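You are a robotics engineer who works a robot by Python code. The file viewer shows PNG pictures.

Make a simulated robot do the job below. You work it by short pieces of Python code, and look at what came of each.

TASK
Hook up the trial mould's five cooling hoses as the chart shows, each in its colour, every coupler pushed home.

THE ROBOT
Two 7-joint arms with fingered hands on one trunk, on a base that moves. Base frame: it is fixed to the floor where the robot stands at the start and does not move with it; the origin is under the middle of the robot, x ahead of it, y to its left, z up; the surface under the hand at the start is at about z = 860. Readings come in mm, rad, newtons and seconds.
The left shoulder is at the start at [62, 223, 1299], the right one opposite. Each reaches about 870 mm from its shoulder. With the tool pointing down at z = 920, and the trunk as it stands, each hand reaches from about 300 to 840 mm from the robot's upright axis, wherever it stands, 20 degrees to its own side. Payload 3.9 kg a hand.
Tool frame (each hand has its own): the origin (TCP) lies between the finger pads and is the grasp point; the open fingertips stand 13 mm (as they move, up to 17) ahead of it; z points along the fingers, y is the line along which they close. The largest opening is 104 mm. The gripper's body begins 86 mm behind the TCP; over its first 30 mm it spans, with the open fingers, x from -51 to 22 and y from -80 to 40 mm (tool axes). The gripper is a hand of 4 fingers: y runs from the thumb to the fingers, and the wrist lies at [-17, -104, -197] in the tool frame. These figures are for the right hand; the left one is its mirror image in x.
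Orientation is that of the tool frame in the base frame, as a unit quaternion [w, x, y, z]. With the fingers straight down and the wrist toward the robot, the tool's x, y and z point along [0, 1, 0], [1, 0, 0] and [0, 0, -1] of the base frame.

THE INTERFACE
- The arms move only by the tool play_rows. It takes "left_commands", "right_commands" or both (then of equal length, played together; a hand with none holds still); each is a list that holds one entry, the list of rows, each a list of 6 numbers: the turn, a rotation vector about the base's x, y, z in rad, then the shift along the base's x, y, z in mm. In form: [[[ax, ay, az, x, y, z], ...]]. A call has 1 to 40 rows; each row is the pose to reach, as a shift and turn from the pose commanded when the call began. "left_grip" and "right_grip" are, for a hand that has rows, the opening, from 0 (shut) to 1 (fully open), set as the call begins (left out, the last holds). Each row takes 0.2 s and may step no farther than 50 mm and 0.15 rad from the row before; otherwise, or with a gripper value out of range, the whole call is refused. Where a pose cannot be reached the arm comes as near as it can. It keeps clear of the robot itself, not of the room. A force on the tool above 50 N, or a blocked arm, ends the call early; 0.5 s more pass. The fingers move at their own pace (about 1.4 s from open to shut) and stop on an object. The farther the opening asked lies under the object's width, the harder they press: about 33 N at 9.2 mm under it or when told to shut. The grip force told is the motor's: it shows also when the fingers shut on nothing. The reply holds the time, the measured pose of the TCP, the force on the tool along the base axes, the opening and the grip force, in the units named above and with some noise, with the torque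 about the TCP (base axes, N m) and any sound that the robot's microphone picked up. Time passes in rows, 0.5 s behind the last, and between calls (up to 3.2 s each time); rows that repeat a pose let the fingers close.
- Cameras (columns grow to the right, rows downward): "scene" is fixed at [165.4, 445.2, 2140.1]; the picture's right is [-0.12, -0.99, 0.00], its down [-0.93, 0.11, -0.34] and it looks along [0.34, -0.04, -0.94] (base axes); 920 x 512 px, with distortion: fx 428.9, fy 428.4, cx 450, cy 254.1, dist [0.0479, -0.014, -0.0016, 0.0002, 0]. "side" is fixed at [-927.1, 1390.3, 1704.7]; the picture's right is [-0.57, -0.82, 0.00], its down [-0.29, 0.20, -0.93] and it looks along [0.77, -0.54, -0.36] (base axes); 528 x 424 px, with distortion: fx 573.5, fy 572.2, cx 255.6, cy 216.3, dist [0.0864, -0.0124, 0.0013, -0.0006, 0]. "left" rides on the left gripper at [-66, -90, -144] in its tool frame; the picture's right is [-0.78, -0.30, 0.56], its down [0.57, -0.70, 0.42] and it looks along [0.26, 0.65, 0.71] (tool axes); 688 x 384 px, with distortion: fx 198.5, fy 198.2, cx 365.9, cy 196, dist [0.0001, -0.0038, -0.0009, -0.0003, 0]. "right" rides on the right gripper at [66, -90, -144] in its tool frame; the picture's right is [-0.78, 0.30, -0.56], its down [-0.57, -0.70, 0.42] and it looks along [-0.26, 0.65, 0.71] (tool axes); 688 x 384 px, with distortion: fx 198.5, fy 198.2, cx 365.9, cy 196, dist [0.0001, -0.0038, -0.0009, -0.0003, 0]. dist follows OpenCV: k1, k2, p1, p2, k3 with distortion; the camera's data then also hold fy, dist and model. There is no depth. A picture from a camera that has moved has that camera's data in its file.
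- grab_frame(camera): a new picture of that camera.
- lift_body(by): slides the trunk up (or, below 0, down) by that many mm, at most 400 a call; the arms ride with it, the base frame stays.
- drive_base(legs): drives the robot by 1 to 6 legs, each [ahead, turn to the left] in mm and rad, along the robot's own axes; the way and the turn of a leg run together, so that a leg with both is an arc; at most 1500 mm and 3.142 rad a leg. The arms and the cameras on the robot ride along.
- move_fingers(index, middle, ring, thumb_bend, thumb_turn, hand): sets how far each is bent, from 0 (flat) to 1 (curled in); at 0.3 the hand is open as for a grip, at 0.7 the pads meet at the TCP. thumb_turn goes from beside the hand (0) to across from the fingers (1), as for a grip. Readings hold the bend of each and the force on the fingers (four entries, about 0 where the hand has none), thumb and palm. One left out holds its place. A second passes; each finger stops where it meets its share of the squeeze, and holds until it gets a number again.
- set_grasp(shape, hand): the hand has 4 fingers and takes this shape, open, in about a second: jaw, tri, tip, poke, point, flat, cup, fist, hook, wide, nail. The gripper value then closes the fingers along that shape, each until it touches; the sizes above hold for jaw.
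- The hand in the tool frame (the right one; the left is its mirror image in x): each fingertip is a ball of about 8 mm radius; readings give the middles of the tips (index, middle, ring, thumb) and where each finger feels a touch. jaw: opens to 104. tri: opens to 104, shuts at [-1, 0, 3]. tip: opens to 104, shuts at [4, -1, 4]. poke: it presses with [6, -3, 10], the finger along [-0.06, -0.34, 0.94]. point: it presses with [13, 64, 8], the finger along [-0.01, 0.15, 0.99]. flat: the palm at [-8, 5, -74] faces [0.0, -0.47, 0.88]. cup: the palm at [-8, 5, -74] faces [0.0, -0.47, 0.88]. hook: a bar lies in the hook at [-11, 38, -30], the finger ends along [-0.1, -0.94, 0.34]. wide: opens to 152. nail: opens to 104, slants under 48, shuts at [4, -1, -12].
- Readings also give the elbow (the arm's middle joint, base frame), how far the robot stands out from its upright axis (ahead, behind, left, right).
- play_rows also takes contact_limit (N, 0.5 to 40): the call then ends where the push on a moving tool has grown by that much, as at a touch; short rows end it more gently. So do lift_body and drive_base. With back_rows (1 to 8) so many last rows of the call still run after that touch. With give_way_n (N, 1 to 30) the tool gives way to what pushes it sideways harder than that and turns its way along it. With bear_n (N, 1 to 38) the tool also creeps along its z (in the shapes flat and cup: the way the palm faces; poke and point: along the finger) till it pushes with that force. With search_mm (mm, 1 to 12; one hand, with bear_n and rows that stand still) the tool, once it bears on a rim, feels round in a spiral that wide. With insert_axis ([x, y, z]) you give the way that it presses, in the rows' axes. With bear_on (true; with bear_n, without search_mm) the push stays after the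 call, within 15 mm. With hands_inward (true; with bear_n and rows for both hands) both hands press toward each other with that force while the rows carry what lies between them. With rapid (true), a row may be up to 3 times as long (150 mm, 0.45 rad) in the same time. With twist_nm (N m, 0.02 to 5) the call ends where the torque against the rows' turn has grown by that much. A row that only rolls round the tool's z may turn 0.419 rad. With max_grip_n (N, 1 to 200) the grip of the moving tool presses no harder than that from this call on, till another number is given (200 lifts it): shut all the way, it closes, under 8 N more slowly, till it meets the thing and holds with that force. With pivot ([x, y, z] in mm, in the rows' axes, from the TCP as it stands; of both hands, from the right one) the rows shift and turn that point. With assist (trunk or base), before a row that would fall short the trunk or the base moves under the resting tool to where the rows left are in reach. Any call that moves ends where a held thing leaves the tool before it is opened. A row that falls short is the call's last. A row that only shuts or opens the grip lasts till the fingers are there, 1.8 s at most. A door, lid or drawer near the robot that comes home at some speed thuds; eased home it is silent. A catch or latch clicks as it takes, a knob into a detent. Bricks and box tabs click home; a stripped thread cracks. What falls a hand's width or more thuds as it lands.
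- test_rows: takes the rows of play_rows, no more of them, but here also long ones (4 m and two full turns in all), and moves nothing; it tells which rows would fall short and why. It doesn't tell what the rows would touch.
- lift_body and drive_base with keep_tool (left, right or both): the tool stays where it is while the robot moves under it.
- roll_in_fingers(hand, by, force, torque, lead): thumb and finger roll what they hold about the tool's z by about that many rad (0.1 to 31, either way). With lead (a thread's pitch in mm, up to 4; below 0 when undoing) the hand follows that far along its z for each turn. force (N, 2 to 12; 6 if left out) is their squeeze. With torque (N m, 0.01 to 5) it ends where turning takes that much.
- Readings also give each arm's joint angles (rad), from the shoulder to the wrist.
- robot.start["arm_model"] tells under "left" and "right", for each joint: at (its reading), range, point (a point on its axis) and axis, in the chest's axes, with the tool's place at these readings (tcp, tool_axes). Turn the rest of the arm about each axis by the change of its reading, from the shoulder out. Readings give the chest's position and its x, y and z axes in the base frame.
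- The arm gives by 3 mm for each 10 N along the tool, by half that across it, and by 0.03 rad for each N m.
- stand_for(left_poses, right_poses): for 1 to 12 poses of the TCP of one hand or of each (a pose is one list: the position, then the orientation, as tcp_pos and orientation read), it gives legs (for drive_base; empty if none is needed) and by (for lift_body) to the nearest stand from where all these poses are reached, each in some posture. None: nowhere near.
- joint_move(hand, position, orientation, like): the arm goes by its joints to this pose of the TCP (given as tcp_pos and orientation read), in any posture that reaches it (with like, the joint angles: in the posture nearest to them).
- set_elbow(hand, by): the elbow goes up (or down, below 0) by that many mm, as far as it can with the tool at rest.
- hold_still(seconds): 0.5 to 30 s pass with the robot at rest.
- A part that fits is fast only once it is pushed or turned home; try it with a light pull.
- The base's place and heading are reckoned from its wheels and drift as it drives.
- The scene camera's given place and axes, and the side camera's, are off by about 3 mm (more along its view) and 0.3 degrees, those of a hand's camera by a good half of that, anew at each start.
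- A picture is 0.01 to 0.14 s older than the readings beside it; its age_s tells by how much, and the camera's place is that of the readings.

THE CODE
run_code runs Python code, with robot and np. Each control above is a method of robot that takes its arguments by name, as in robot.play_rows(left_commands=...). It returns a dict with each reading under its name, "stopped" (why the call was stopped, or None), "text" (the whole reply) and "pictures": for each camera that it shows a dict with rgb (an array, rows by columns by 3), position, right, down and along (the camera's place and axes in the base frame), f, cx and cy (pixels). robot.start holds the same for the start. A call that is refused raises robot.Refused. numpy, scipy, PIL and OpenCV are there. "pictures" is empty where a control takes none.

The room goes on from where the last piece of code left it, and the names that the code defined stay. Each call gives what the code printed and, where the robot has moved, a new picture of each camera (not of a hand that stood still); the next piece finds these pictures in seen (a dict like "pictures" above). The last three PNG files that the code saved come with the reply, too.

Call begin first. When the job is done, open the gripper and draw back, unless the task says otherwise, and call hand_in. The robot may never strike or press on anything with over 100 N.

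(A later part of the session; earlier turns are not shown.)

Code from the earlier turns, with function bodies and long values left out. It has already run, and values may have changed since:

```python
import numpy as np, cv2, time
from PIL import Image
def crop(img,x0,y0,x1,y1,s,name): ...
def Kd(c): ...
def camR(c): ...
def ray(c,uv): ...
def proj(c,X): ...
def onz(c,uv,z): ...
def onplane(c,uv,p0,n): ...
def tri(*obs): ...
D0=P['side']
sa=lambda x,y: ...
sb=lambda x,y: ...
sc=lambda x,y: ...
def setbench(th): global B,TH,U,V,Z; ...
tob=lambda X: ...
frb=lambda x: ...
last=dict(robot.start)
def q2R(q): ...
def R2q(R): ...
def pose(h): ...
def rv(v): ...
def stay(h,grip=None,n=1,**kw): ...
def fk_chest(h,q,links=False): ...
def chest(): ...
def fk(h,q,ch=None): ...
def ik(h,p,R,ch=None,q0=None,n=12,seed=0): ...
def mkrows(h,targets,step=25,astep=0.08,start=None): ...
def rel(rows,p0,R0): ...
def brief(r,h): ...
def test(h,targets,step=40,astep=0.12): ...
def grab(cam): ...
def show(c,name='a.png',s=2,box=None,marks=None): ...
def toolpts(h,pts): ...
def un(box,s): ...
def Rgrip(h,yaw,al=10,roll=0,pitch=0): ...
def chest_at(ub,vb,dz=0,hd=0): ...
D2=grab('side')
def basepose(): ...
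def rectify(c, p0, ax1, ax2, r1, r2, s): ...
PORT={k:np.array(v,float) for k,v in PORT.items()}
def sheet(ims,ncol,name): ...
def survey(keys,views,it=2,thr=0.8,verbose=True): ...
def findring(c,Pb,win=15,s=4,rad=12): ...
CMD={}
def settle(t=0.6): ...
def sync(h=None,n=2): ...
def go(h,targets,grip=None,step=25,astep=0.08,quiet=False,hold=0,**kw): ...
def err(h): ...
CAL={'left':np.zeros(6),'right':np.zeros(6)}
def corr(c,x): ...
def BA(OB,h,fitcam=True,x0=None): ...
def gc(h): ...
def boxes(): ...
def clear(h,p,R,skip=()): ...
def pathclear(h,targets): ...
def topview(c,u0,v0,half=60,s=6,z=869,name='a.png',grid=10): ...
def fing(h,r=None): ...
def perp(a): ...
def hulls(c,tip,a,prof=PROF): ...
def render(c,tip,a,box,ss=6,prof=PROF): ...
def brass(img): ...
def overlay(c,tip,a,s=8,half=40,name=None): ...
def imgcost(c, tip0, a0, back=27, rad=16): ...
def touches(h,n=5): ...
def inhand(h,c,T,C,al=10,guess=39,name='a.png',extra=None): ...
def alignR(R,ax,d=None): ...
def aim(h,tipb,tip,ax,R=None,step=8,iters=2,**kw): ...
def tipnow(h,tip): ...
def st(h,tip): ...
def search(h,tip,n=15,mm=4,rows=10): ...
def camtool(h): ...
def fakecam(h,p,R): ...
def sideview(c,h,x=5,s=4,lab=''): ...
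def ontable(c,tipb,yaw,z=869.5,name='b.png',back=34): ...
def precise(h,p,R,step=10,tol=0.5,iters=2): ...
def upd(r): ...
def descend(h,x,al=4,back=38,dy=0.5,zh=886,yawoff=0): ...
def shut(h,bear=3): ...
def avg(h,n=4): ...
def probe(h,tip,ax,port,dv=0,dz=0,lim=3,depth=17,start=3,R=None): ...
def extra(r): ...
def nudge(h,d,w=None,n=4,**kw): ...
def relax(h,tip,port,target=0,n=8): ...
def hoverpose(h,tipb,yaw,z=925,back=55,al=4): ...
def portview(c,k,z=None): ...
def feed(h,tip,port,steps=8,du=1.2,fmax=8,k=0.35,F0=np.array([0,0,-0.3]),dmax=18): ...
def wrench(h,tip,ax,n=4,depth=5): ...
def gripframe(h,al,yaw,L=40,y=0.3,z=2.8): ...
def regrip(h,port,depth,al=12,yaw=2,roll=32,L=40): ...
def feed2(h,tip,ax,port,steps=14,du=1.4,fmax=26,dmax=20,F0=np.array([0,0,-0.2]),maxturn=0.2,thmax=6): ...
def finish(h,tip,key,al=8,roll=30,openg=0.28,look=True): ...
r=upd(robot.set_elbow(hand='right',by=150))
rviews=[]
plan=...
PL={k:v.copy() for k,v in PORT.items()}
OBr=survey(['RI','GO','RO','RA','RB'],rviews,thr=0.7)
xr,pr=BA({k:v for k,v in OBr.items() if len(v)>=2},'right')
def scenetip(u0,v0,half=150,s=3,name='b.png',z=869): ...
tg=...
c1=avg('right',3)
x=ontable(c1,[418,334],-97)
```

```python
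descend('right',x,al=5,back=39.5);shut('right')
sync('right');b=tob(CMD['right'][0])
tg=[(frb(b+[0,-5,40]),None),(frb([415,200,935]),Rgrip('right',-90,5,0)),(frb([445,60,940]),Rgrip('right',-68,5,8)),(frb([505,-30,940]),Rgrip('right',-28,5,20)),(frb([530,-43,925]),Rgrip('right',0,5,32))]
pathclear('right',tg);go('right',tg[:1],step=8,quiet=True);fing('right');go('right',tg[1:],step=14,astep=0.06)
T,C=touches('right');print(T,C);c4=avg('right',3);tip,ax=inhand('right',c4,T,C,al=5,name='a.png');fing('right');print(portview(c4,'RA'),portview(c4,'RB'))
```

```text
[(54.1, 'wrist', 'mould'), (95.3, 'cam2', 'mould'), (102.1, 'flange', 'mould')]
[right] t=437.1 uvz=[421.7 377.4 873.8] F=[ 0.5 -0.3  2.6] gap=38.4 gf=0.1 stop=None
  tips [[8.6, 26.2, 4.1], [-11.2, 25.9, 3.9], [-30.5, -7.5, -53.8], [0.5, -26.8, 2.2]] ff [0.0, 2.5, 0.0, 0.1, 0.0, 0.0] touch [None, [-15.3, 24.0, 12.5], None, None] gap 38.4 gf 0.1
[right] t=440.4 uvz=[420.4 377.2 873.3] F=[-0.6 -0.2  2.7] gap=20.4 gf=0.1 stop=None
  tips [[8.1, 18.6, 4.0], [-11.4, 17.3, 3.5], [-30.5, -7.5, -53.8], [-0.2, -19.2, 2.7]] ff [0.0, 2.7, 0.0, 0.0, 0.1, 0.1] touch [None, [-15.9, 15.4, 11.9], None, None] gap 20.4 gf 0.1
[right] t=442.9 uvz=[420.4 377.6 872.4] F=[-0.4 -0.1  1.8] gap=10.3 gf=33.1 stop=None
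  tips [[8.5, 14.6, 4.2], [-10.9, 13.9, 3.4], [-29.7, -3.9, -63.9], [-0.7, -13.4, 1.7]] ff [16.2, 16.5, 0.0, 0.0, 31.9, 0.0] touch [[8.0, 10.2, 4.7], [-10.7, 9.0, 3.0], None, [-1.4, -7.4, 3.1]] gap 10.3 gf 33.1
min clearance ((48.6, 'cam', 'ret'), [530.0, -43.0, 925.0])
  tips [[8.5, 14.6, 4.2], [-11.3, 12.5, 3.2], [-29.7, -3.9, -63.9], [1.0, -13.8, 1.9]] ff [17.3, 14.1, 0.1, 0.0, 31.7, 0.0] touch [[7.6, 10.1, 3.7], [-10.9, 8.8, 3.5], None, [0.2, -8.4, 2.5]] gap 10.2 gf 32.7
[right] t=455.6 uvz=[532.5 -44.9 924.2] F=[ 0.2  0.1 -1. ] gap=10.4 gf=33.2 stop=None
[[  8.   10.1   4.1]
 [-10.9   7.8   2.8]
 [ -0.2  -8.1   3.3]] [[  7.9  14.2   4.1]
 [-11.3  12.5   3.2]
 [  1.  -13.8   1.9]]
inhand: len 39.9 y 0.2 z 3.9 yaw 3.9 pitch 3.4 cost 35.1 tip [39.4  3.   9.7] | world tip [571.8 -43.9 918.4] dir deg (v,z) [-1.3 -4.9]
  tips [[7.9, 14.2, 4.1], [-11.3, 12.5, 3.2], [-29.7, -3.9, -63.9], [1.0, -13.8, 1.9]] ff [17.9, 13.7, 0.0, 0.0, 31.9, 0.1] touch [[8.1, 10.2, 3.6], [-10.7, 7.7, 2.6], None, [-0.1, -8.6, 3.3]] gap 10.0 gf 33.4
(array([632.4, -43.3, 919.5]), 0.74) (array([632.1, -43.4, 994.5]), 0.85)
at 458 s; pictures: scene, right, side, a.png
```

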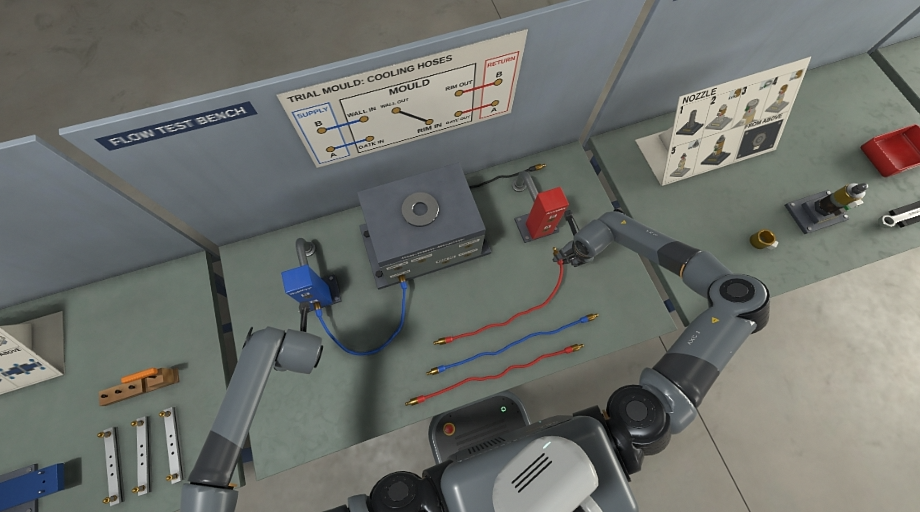

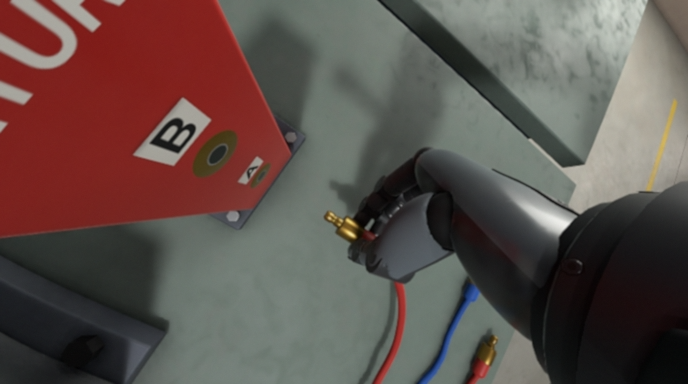

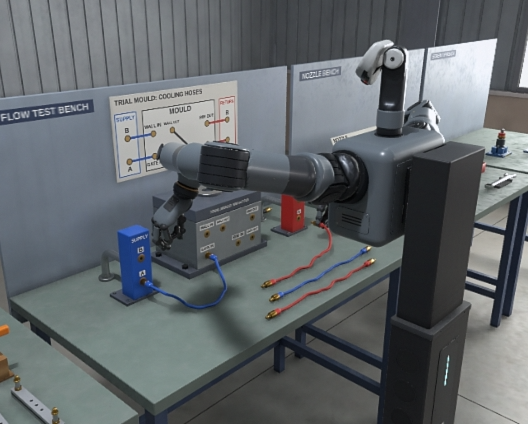

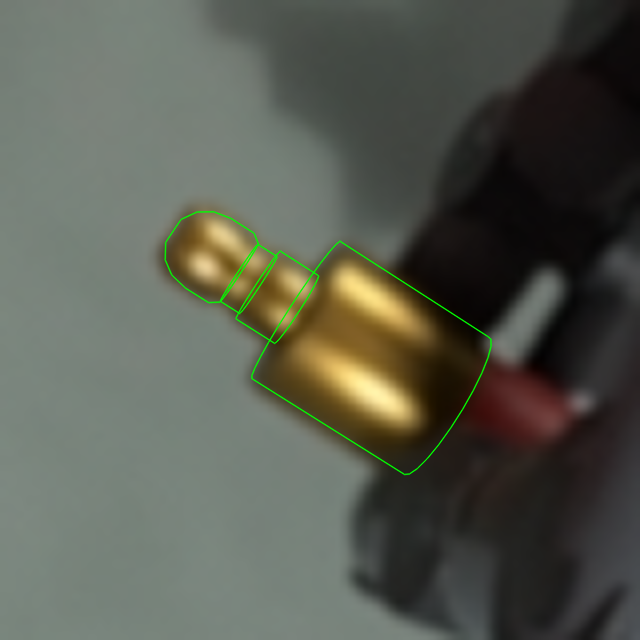

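```python
PORT['RA']=np.array([632.6,-43.3,919.5]);PORT['RB']=np.array([632.5,-43.4,994.5])
R=alignR(pose('right')[1],ax);print(clear('right',frb(PORT['RA']+[16,0,0])-R@tip,R))
aim('right',PORT['RA']-[12,0,1.2],tip,ax,iters=1)
probe('right',tip,ax,PORT['RA'],0,-1.2)
```

```text
[(7.3, 'dipI', 'ret'), (8.6, 'tipI', 'ret'), (16.5, 'thenar', 'ret')]
tip at [620.6 -43.9 916.7] dir [ 0.  -0.1] F [-0.2 -0.2 -0.6]
probe from [-3.2  0.5 -1.7] -> depth/off [ 5.1  0.5 -2.6] F [-1.3  0.3  0.3] gf 33.8 stopped []
at 469 s; pictures: scene, right, side
```

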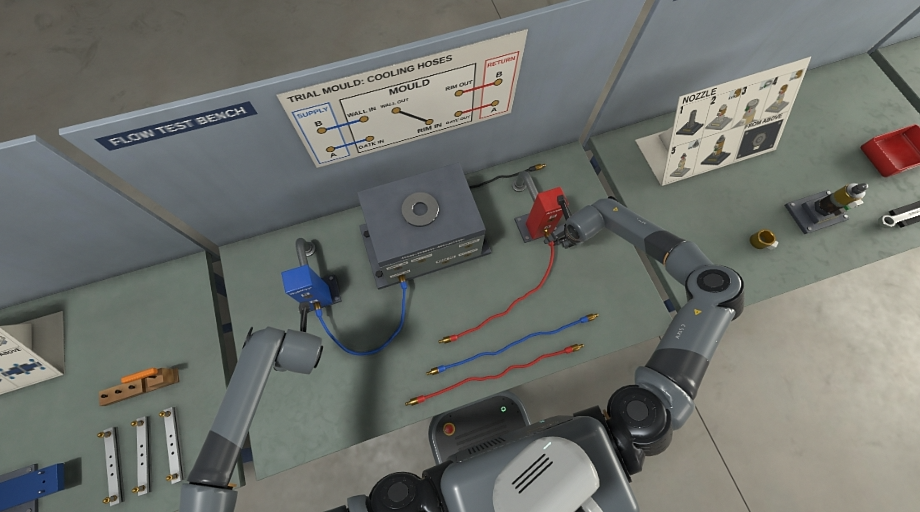

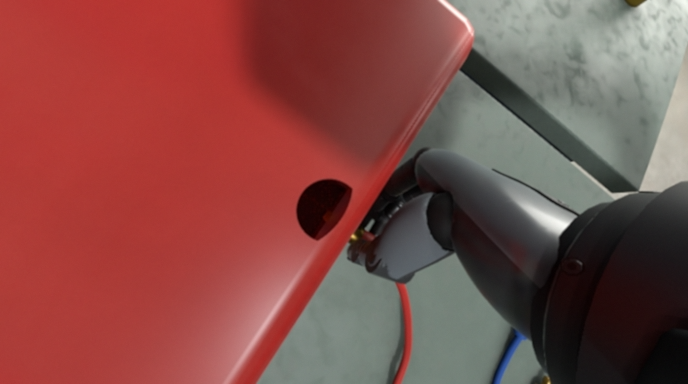

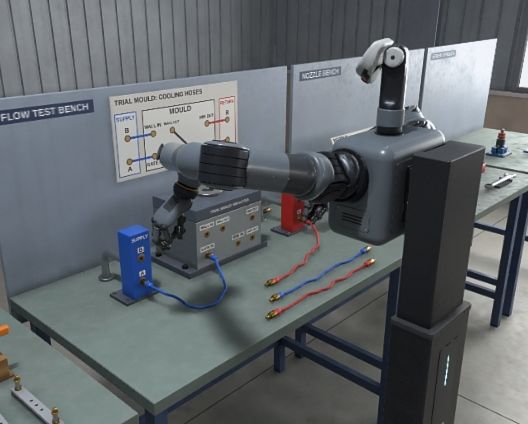

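```python
ok=feed2('right',tip,ax,PORT['RA'],steps=22,thmax=5);print(ok,clear('right',*pose('right')))
if ok: c6=finish('right',tip,'RA')
```

```text
0 off [ 5.4  0.3 -3. ] F [-2.6 -0.3 -0.1] Myz [58. 38.] turn [0.1 0.3] gf 32.5 tz [3.1, 3.5, None, 3.4] thx 0.7 []
1 off [ 5.8 -0.7 -3.6] F [-3.7 -1.2  0.6] Myz [  0. -11.] turn [0.7 1.1] gf 32.5 tz [3.4, 3.3, None, 3.6] thx 0.7 []
2 off [ 5.1 -0.8 -2.7] F [-6.6 -0.5  0.8] Myz [-10.  30.] turn [0.7 1.1] gf 33.3 tz [2.5, 2.6, None, 3.2] thx -0.9 []
3 off [ 6.1 -1.  -3.7] F [-7.  -0.9 -0.4] Myz [ 6. 17.] turn [0.7 1.6] gf 32.9 tz [2.6, 3.5, None, 2.7] thx -0.9 []
4 off [ 7.6  0.2 -3.4] F [-5.9 -0.3  0.2] Myz [-12.   8.] turn [0.7 1.6] gf 32.8 tz [2.7, 3.5, None, 2.9] thx 0.0 []
5 off [ 7.8 -0.1 -3.1] F [-8.  -0.   0.2] Myz [-18.  31.] turn [0.7 1.6] gf 33.4 tz [2.8, 3.1, None, 3.5] thx 0.0 []
6 off [11.1 -1.7 -2.8] F [-8.5 -0.4  0.4] Myz [ 5. 19.] turn [0.7 2.2] gf 33.0 tz [3.5, 2.3, None, 2.5] thx 0.1 []
7 off [11.5 -1.9 -2.7] F [-10.7  -0.3   0.3] Myz [-32.  26.] turn [0.7 2.3] gf 32.9 tz [3.2, 3.4, None, 3.0] thx 0.1 []
8 off [10.2 -2.4 -2.8] F [-11.9   0.9   0.6] Myz [-28.  55.] turn [0.4 2.7] gf 33.3 tz [2.8, 3.3, None, 2.6] thx 0.1 []
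9 off [11.4 -2.2 -1.8] F [-12.8   0.3   0.3] Myz [-19. -21.] turn [0.2 4.1] gf 32.8 tz [3.3, 2.6, None, 3.0] thx 0.1 []
10 off [11.8 -2.2 -1.9] F [-15.7   0.2   0.8] Myz [-41. -36.] turn [0.2 3.8] gf 33.5 tz [3.4, 2.6, None, 2.9] thx 0.1 []
11 off [11.8 -1.3 -2.7] F [-16.3   0.1   1.3] Myz [-47.  -7.] turn [-0.2  3.1] gf 32.8 tz [3.0, 3.0, None, 2.8] thx 0.3 []
12 off [15.9 -1.  -3.3] F [-12.5   0.4  -0.7] Myz [-51. -57.] turn [-0.7  3.1] gf 33.1 tz [3.9, 3.2, None, 3.3] thx 0.3 ['heard: snap']
True [(8.9, 'dipI', 'ret'), (9.5, 'tipI', 'ret'), (13.8, 'thenar', 'ret')]
  seated [16.4 -1.1 -3.6] [-14.   -0.    0.1]
  target 4 off [15.1 -0.8 -0.4] F [ 4.8 -1.  -1.2]
  target 0 off [15.6 -0.9 -1.1] F [0.4 1.3 0.4]
at 506 s; pictures: scene, right, side, a.png
```

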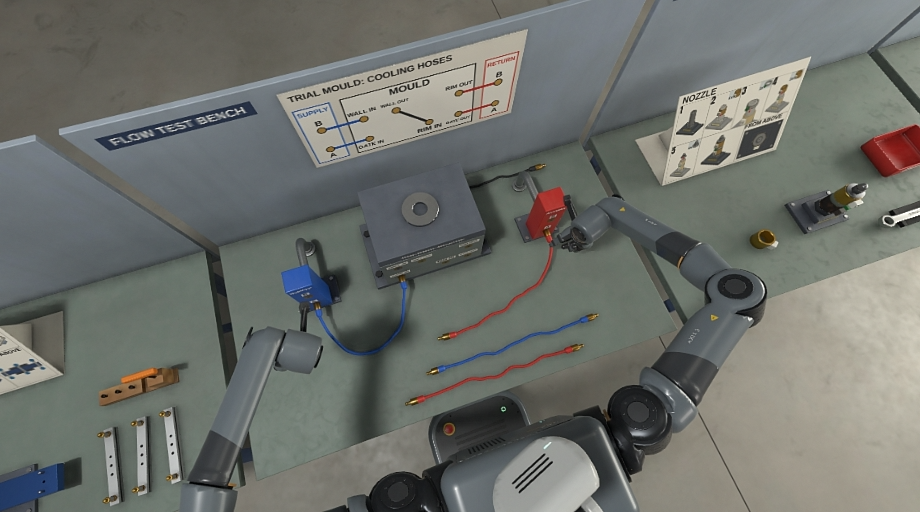

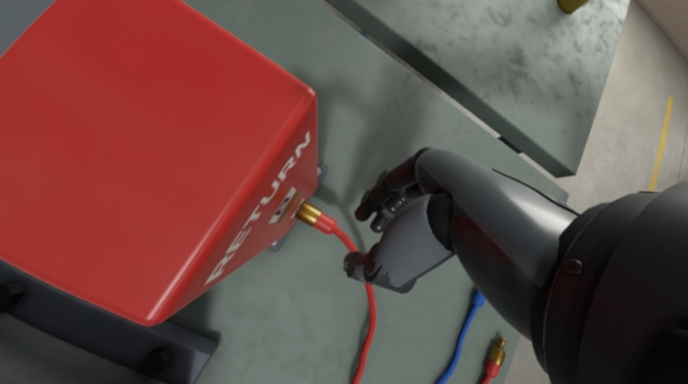

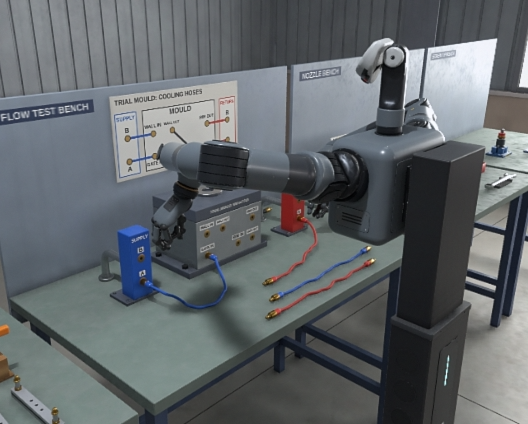

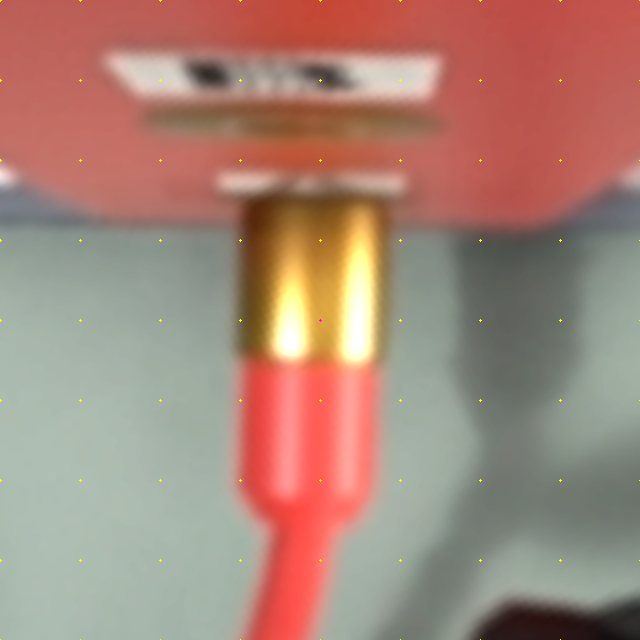

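```python
OFF=np.array([-20.5,3.0,0])
def scenepick(uvtip,uvrear):
    Sc=grab('scene');a=tob(onz(Sc,uvtip,869))+OFF;b=tob(onz(Sc,uvrear,869))+OFF;yaw=np.degrees(np.arctan2(*(a-b)[[1,0]]))
    # refine on the scene picture
    x=ontable(Sc,a-OFF,yaw,z=868.5,name='c.png');return np.array([x[0]+OFF[0],x[1]+OFF[1],x[2]])
x0=scenepick((437.5,339.5),(455,334));print(x0)
tg=[(frb([530,0,1020]),Rgrip('right',20,8,15)),(frb([450,180,1000]),Rgrip('right',70,4,0)),hoverpose('right',x0,x0[2])]
test('right',tg+[hoverpose('right',x0,x0[2],872,38)]);pathclear('right',tg)
```

```text
on table: tip [452.6 374.4] yaw 86.6 cost 1.4
[432.1 377.4  86.6]
every row is in reach
right fingertips at the last pose, as now bent (base frame): [[373.0, 433.0, 869.0], [375.0, 413.0, 868.0], [350.0, 386.0, 924.0], [329.0, 418.0, 869.0]]
min clearance ((52.1, 'dipI', 'ret'), [564.0, -46.0, 961.0])
at 506 s; pictures: scene, side, c.png
```

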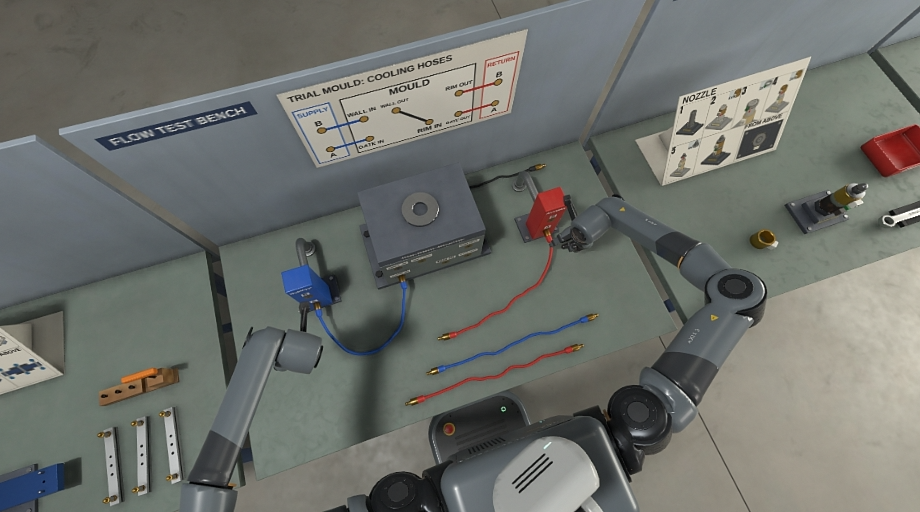

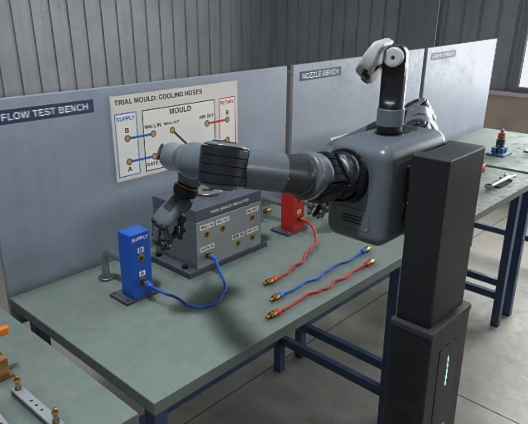

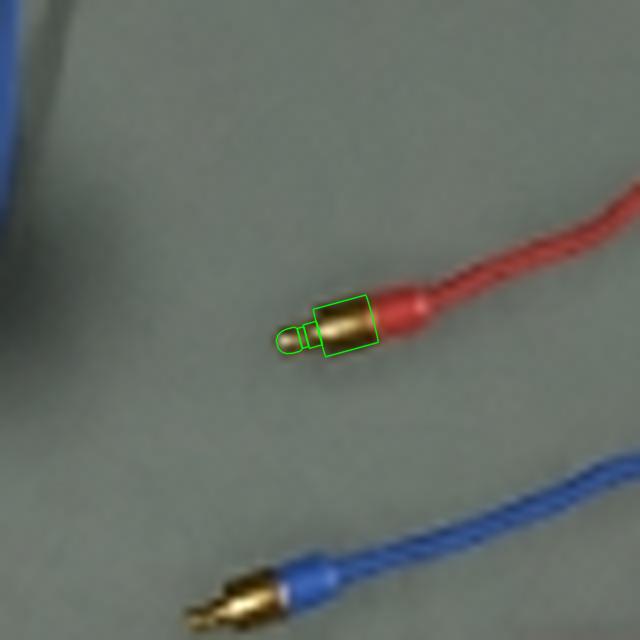

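```python
def locate(h,tg,x0,grip=0.38):
    r=go(h,tg,grip=grip);settle(0.8);c=avg(h,3);x=ontable(c,x0,x0[2]);print(last[h+'_joint angles'],tob(last[h+'_elbow']))
    assert np.hypot(*(x-x0)[:2])<9 and abs(x[2]-x0[2])<14,'fit far from the guess'
    return x
def grip_ok(h):
    t=last.get(h+'_touch');return bool(t) and all(t[j] is not None for j in (0,1,3)) and last[h+'_grip_force']>28
def carry(h,tg,al=5,key=None):
    assert grip_ok(h)
    sync(h);b=tob(CMD[h][0]);tg=[(frb(b+[0,0,40]),None)]+tg
    assert pathclear(h,tg)>5
    go(h,tg[:1],step=8,quiet=True);assert grip_ok(h)
    go(h,tg[1:],step=14,astep=0.06);assert grip_ok(h)
    T,C=touches(h);c=avg(h,3);tip,ax=inhand(h,c,T,C,al=al,name='a.png');fing(h)
    if key: print(key,PORT[key],portview(c,key))
    return tip,ax,c
x=locate('right',tg,x0)
descend('right',x,al=5,back=39.5);shut('right')
tip,ax,c4=carry('right',[(frb([470,295,950]),Rgrip('right',62,5,5)),(frb([515,235,950]),Rgrip('right',27,5,20)),(frb([530,213,925]),Rgrip('right',0,5,32))],key='GO');print(portview(c4,'RO'))
```

```text
[right] t=511.3 uvz=[430.3 321.8 924.4] F=[ 0.6 -0.6 -0.7] gap=40.4 gf=0.0 stop=None
on table: tip [431.  376.6] yaw 85.8 cost 2.6
[1.365, 0.661, -1.698, 2.042, -2.536, 1.33, -1.131] [ 387.4    3.6 1292.2]
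[(142.8, 'pipI', 'mould'), (144.4, 'pipM', 'mould'), (150.9, 'mcpI', 'mould')]
[right] t=520.1 uvz=[429.2 335.7 874.7] F=[-0.1 -1.2  3.3] gap=39.4 gf=0.0 stop=None
  tips [[9.5, 27.5, 4.0], [-11.1, 27.6, 4.4], [-30.4, -7.2, -54.4], [0.5, -28.3, 3.4]] ff [0.0, 3.9, 0.0, 0.0, 0.0, 0.0] touch [None, [-16.7, 26.1, 13.2], None, None] gap 39.4 gf 0.0
[right] t=523.1 uvz=[428.8 335.7 872.7] F=[0.3 0.1 2.4] gap=20.1 gf=0.0 stop=None
  tips [[8.3, 17.8, 3.9], [-11.4, 18.1, 4.4], [-30.4, -7.2, -54.4], [0.1, -19.4, 3.4]] ff [0.0, 2.9, 0.0, 0.0, 0.0, 0.0] touch [None, [-16.2, 16.0, 11.2], None, None] gap 20.1 gf 0.0
[right] t=525.1 uvz=[428.6 335.5 872.4] F=[ 1.  -0.   3.7] gap=8.7 gf=32.9 stop=None
  tips [[7.6, 15.3, 3.6], [-10.0, 13.2, 3.5], [-30.0, -5.2, -63.9], [-0.8, -13.2, 2.3]] ff [17.9, 19.4, 0.0, 0.0, 34.4, 0.1] touch [[7.9, 9.7, 4.0], [-12.3, 8.3, 5.4], None, [-1.5, -8.0, 3.5]] gap 8.7 gf 32.9
min clearance ((43.6, 'cam', 'mould'), [530.0, 213.0, 925.0])
[right] t=533.6 uvz=[529.9 213.8 924.7] F=[-0.3  0.1  0.6] gap=8.4 gf=32.3 stop=None
inhand: len 39.5 y 0.4 z 2.8 yaw 2.8 pitch 2.9 cost 28.5 tip [39.1  2.4  8.2] | world tip [569.7 214.6 919. ] dir deg (v,z) [-1.  -4.1]
  tips [[7.6, 15.3, 3.6], [-10.4, 12.9, 4.4], [-30.2, -3.1, -65.2], [0.0, -13.5, 2.5]] ff [18.5, 14.6, 0.0, 0.0, 33.4, 0.0] touch [[7.7, 10.5, 3.4], [-10.9, 7.8, 4.2], None, [-0.4, -8.2, 3.4]] gap 7.9 gf 32.7
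GO [634.1 212.6 919.4] (array([635.1, 212.6, 919.4]), 0.8)
(array([635.2, 212.5, 994.5]), 0.85)
at 536 s; pictures: scene, right, side, b.png, a.png
```

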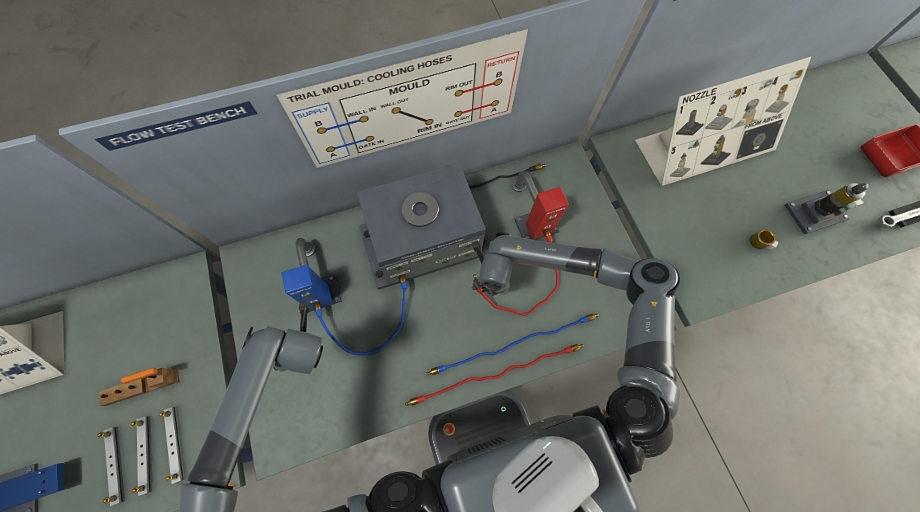

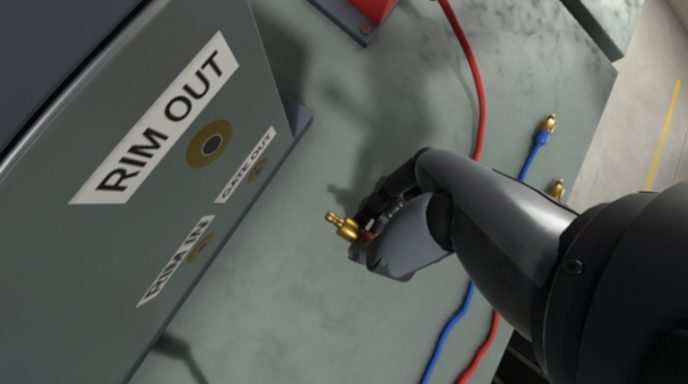

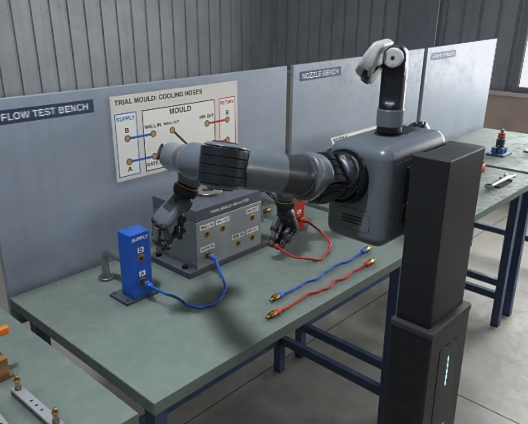

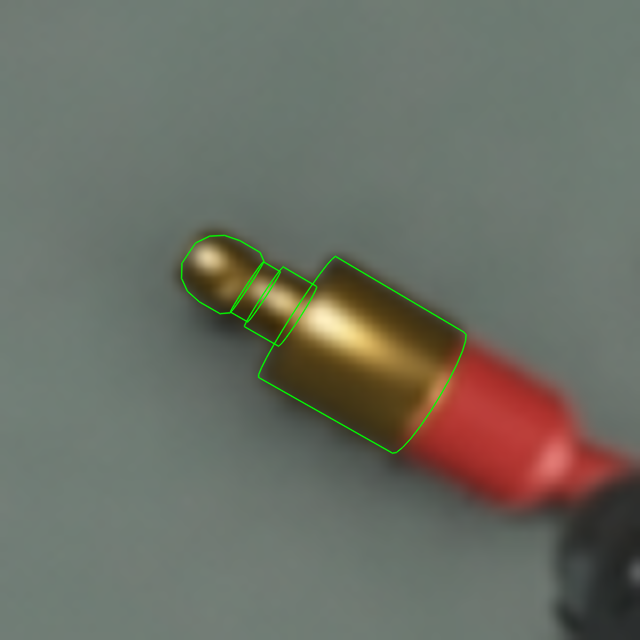

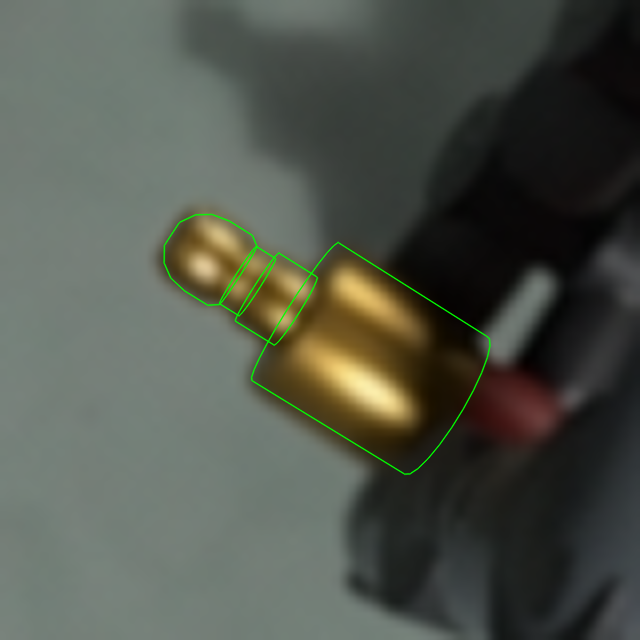

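```python
def insert(h,tip,ax,key,dv=0,dz=0):
    port=PORT[key];R=alignR(pose(h)[1],ax);cl=clear(h,frb(port+[16,0,dz])-R@tip,R);print(cl);assert cl[0][0]>2
    aim(h,port+[-14,dv,dz],tip,ax,iters=0,contact_limit=6)
    t=probe(h,tip,ax,port,dv,dz)
    if t[0]<2.3: return None
    ok=feed2(h,tip,ax,port,steps=24,thmax=4.5);print(ok,clear(h,*pose(h)));return ok
PORT['GO']=np.array([634.8,212.6,919.4]);PORT['RO']=np.array([634.8,212.6,994.5])
ok=insert('right',tip,ax,'GO',0,-1.4)
if ok: c6=finish('right',tip,'GO')
```

```text
[(4.5, 'dipI', 'mould'), (6.2, 'tipI', 'mould'), (9.0, 'stalk2', 'mould')]
tip at [620.8 212.6 918.4] dir [-0.2 -0.1] F [-0.   0.3 -0. ]
probe from [-3.4  0.1 -0.2] -> depth/off [ 4.3 -1.6 -0.8] F [-0.7 -0.4 -0.1] gf 32.6 stopped []
0 off [ 4.4 -1.7 -1. ] F [-2.8 -0.  -0.1] Myz [ 7. 18.] turn [0.3 0. ] gf 33.1 tz [3.9, 4.9, None, 2.9] thx 0.0 []
1 off [ 5.6 -0.  -1.3] F [-4.4 -0.7 -0.9] Myz [  0. -14.] turn [0.3 0.1] gf 33.5 tz [4.1, 3.7, None, 3.3] thx -1.1 []
2 off [ 4.6 -0.1 -0.6] F [-5.6 -0.8 -1.1] Myz [24. -4.] turn [0.3 0.1] gf 33.4 tz [4.4, 4.6, None, 3.4] thx -1.1 []
3 off [ 6.3 -0.8 -1.1] F [-6.4 -0.8 -0. ] Myz [ 27. -13.] turn [0.5 0.1] gf 32.6 tz [3.7, 4.6, None, 2.9] thx -1.1 []
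4 off [ 8.5 -1.8 -1.1] F [-5.5 -0.6  0.8] Myz [15. 39.] turn [0.7 0.1] gf 32.7 tz [4.1, 4.6, None, 2.8] thx -1.1 []
5 off [ 8.1 -1.5 -0.7] F [-6.6 -1.   0.6] Myz [-34.   3.] turn [0.7 0.9] gf 33.1 tz [3.7, 4.4, None, 3.3] thx -1.1 []
6 off [ 8.3 -1.6 -1. ] F [-10.   -0.8   0.8] Myz [-48.   5.] turn [0.4 0.9] gf 33.2 tz [4.1, 3.6, None, 3.5] thx -0.3 []
7 off [ 9.3 -2.  -1.4] F [-11.5  -0.8  -0.3] Myz [-24.   3.] turn [-0.1  0.9] gf 33.0 tz [3.8, 2.9, None, 2.2] thx -0.7 []
8 off [10.7 -1.4 -2. ] F [-12.9  -0.8  -0. ] Myz [-60.  29.] turn [-0.2  0.9] gf 32.7 tz [3.7, 3.3, None, 2.5] thx -0.7 []
9 off [11.3 -1.9 -0.2] F [-13.6  -0.5  -0.4] Myz [-7. 10.] turn [-0.8  1.4] gf 33.0 tz [4.6, 2.6, None, 3.4] thx -0.7 []
10 off [11.7 -1.9 -0.3] F [-15.6  -0.8   0.8] Myz [-31.  -0.] turn [-0.8  1.4] gf 33.0 tz [3.5, 3.3, None, 3.1] thx -0.7 []
11 off [12.6 -1.8 -1.4] F [-16.1  -0.8  -0.2] Myz [-44.   1.] turn [-1.   1.4] gf 32.5 tz [3.7, 3.8, None, 3.0] thx -0.7 []
12 off [14.8 -3.3 -1.1] F [-11.5  -0.4   0.8] Myz [-46.  82.] turn [-1.4  1.4] gf 33.4 tz [4.1, 3.9, None, 2.6] thx -1.9 ['heard: snap']
True [(6.2, 'stalk2', 'mould'), (6.3, 'dipI', 'mould'), (7.7, 'tipI', 'mould')]
  seated [14.9 -3.2 -1.1] [-12.1  -0.4   0.4]
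  target 4 off [14.5 -2.2  0. ] F [ 3.1  1.3 -0.2]
  target 0 off [14.6 -2.1  0. ] F [0.3 1.4 0.5]
at 579 s; pictures: scene, right, side, a.png
```

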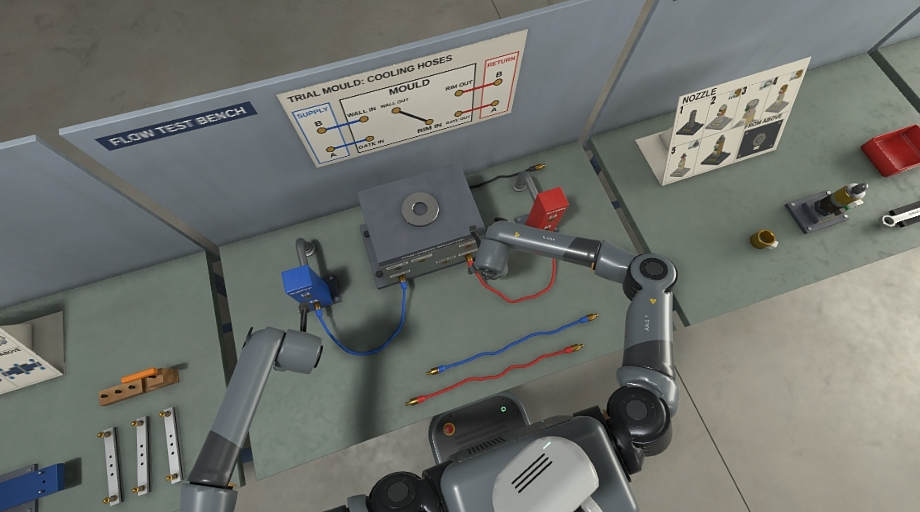

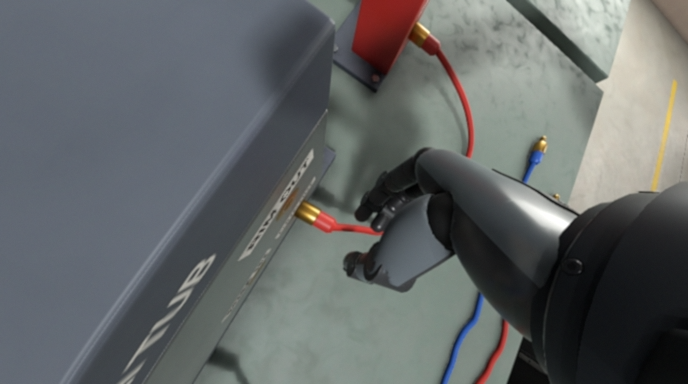

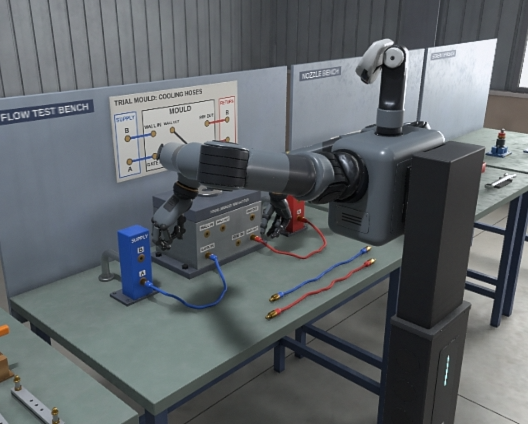

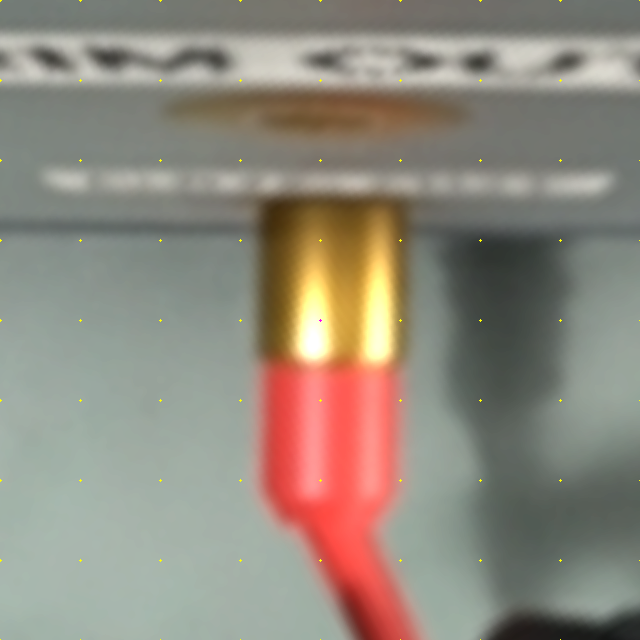

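```python
go('right',[(frb([540,190,1050]),None),(frb([500,60,1180]),Rgrip('right',20,10,10))])
show(D2,'a.png',4,(130,240,480,424));show(D0,'b.png',4,(130,240,480,424))
Sc=grab('scene');im=rectify(Sc,frb([650,150,865]),-V,-U,(-450,500),(-350,450),1.4);Image.fromarray(im).save('c.png')
```

```text
[right] t=582.1 uvz=[ 500.4   60.4 1180.6] F=[-0.5  0.6  1.4] gap=29.2 gf=0.1 stop=None
at 582 s; pictures: scene, right, side, a.png, b.png, c.png
```

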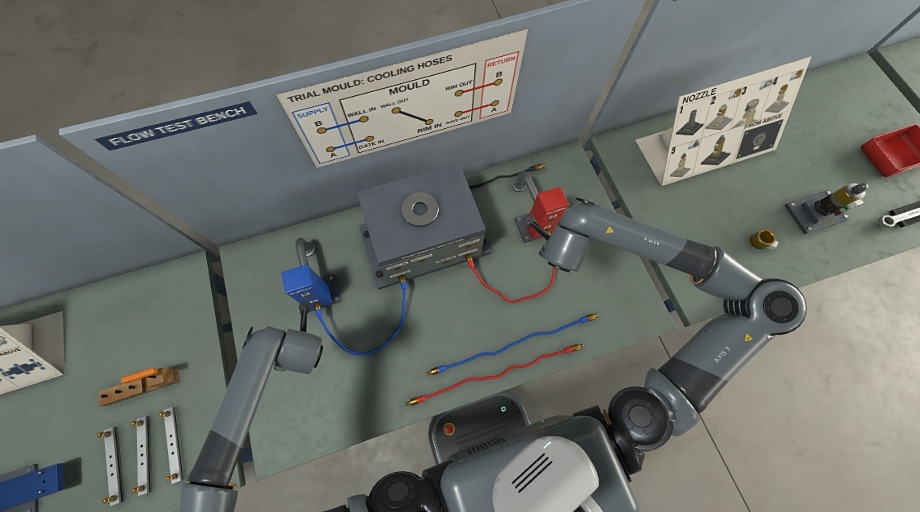

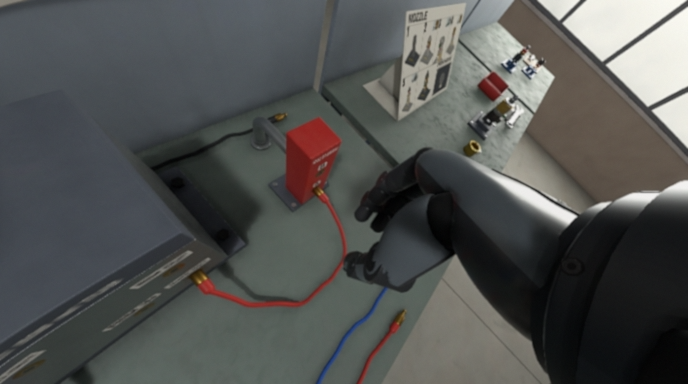

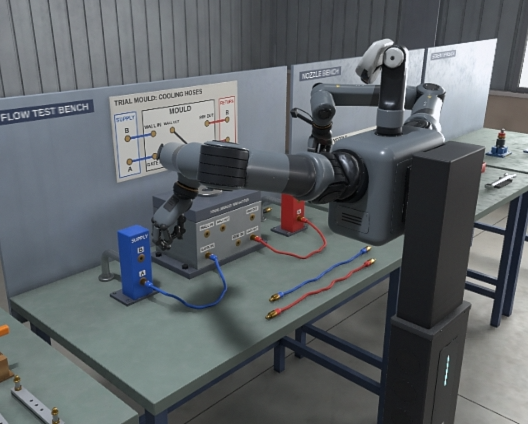

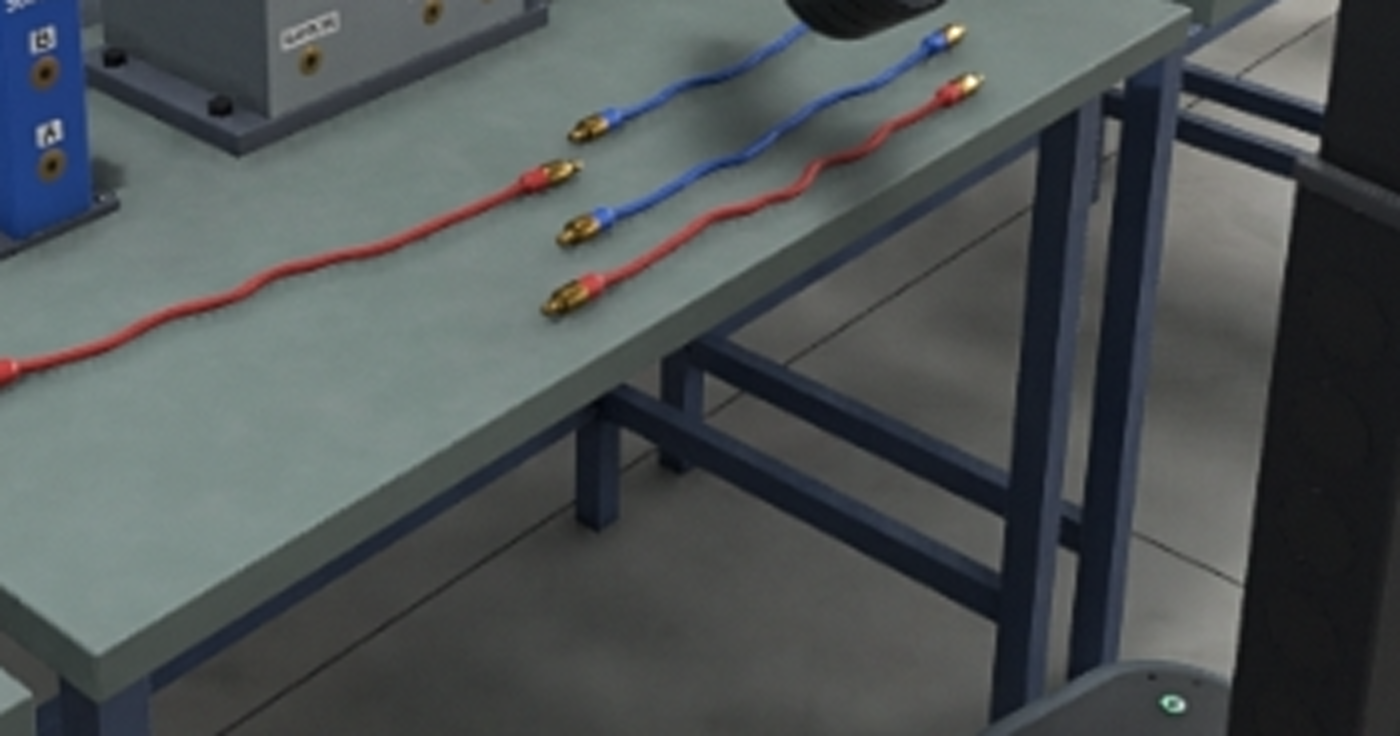

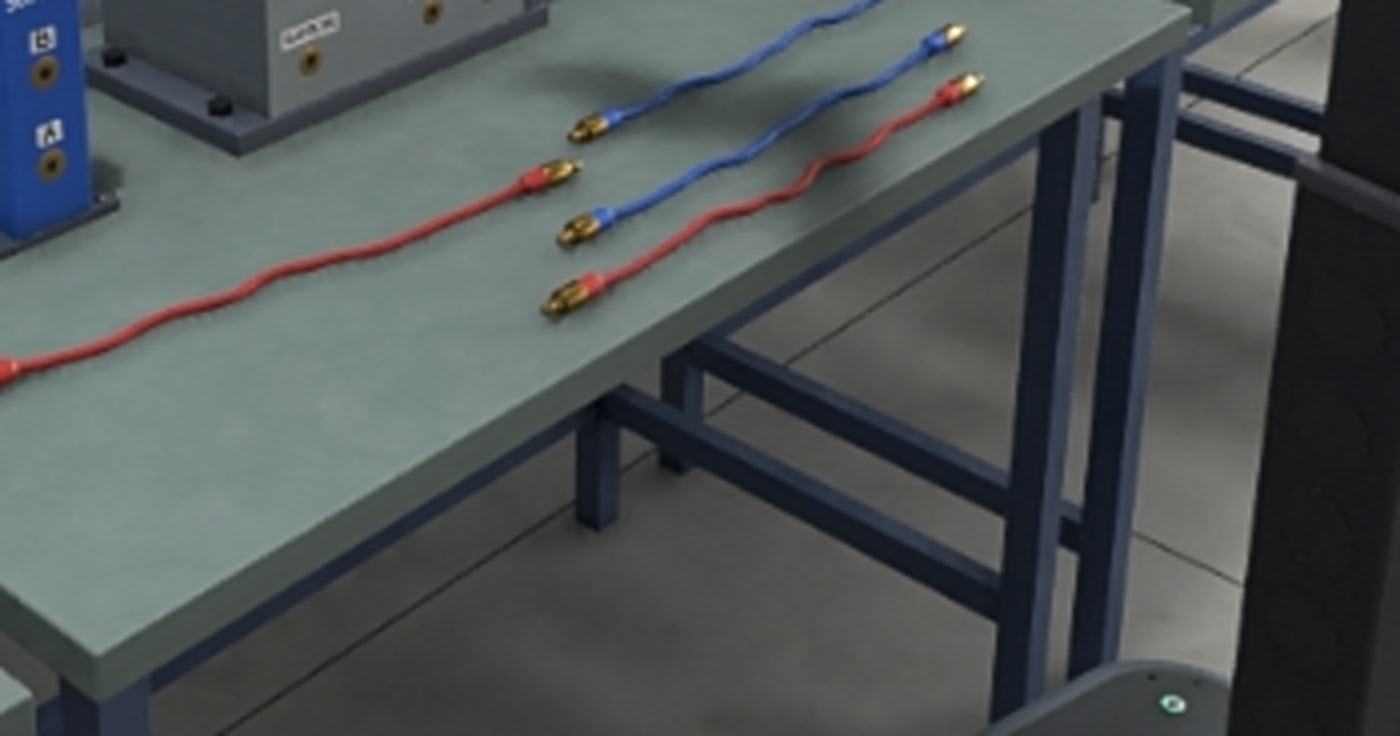

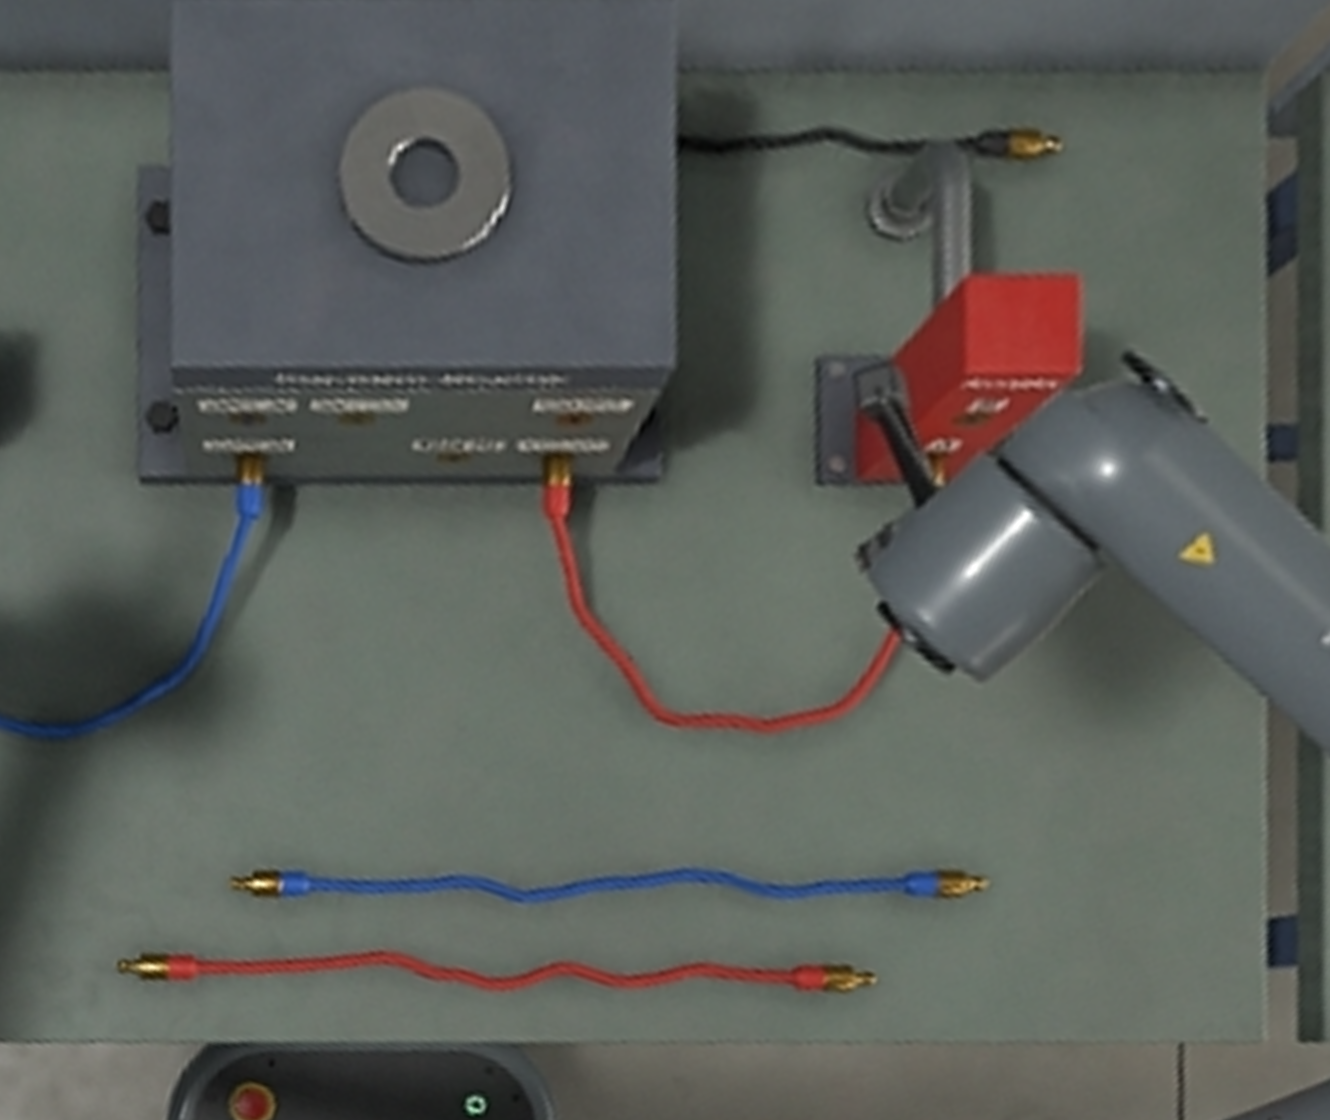

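```python
go('left',[(frb([440,720,1230]),None)])
go('right',[(frb([480,-60,1200]),Rgrip('right',40,10,0))])
r=upd(robot.drive_base(legs=[[190,0]],contact_limit=10));print(r['stopped'],basepose(),extra(r));CMD['left']=CMD['right']=None;sync()
tg=[(frb([760,-130,1190]),Rgrip('right',90,0,-8)),(frb([820,-150,1080]),Rgrip('right',90,0,-8))]
test('right',tg+[(frb([873,-120,950]),None),(frb([873,-120,872]),None)]);pathclear('right',tg);print(clear('right',frb([873,-120,872]),Rgrip('right',90,0,-8)))
```

```text
[left] t=583.9 uvz=[ 441.1  721.8 1228.2] F=[-0.6  0.3  0.6] gap=30.5 gf=0.0 stop=None
[right] t=585.4 uvz=[ 482.1  -60.6 1199.9] F=[0.7 0.4 0.9] gap=29.2 gf=0.2 stop=None
None (np.float64(211.0), np.float64(313.9), -0.46) []
right hand would fall short: row 8, 9, 10, 11, 12, 13, 14, 15, 16, 17, 18 (row 8: joint 7 at its end (1 is at the shoulder); short by 7.0 mm and 0.052 rad; another posture of the arm reaches the last pose; with assist the robot looks for a place from which the rows are in reach)
right fingertips at the last pose, as now bent (base frame): [[899.0, 74.0, 871.0], [903.0, 55.0, 872.0], [871.0, 28.0, 925.0], [856.0, 56.0, 866.0]]
min clearance ((53.2, 'pipI', 'wall'), [820.0, -150.0, 1080.0])
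[(0.2, 'pipI', 'wall'), (0.2, 'pipM', 'wall'), (11.6, 'dipI', 'wall')]
at 591 s; pictures: scene, right, left, side
```

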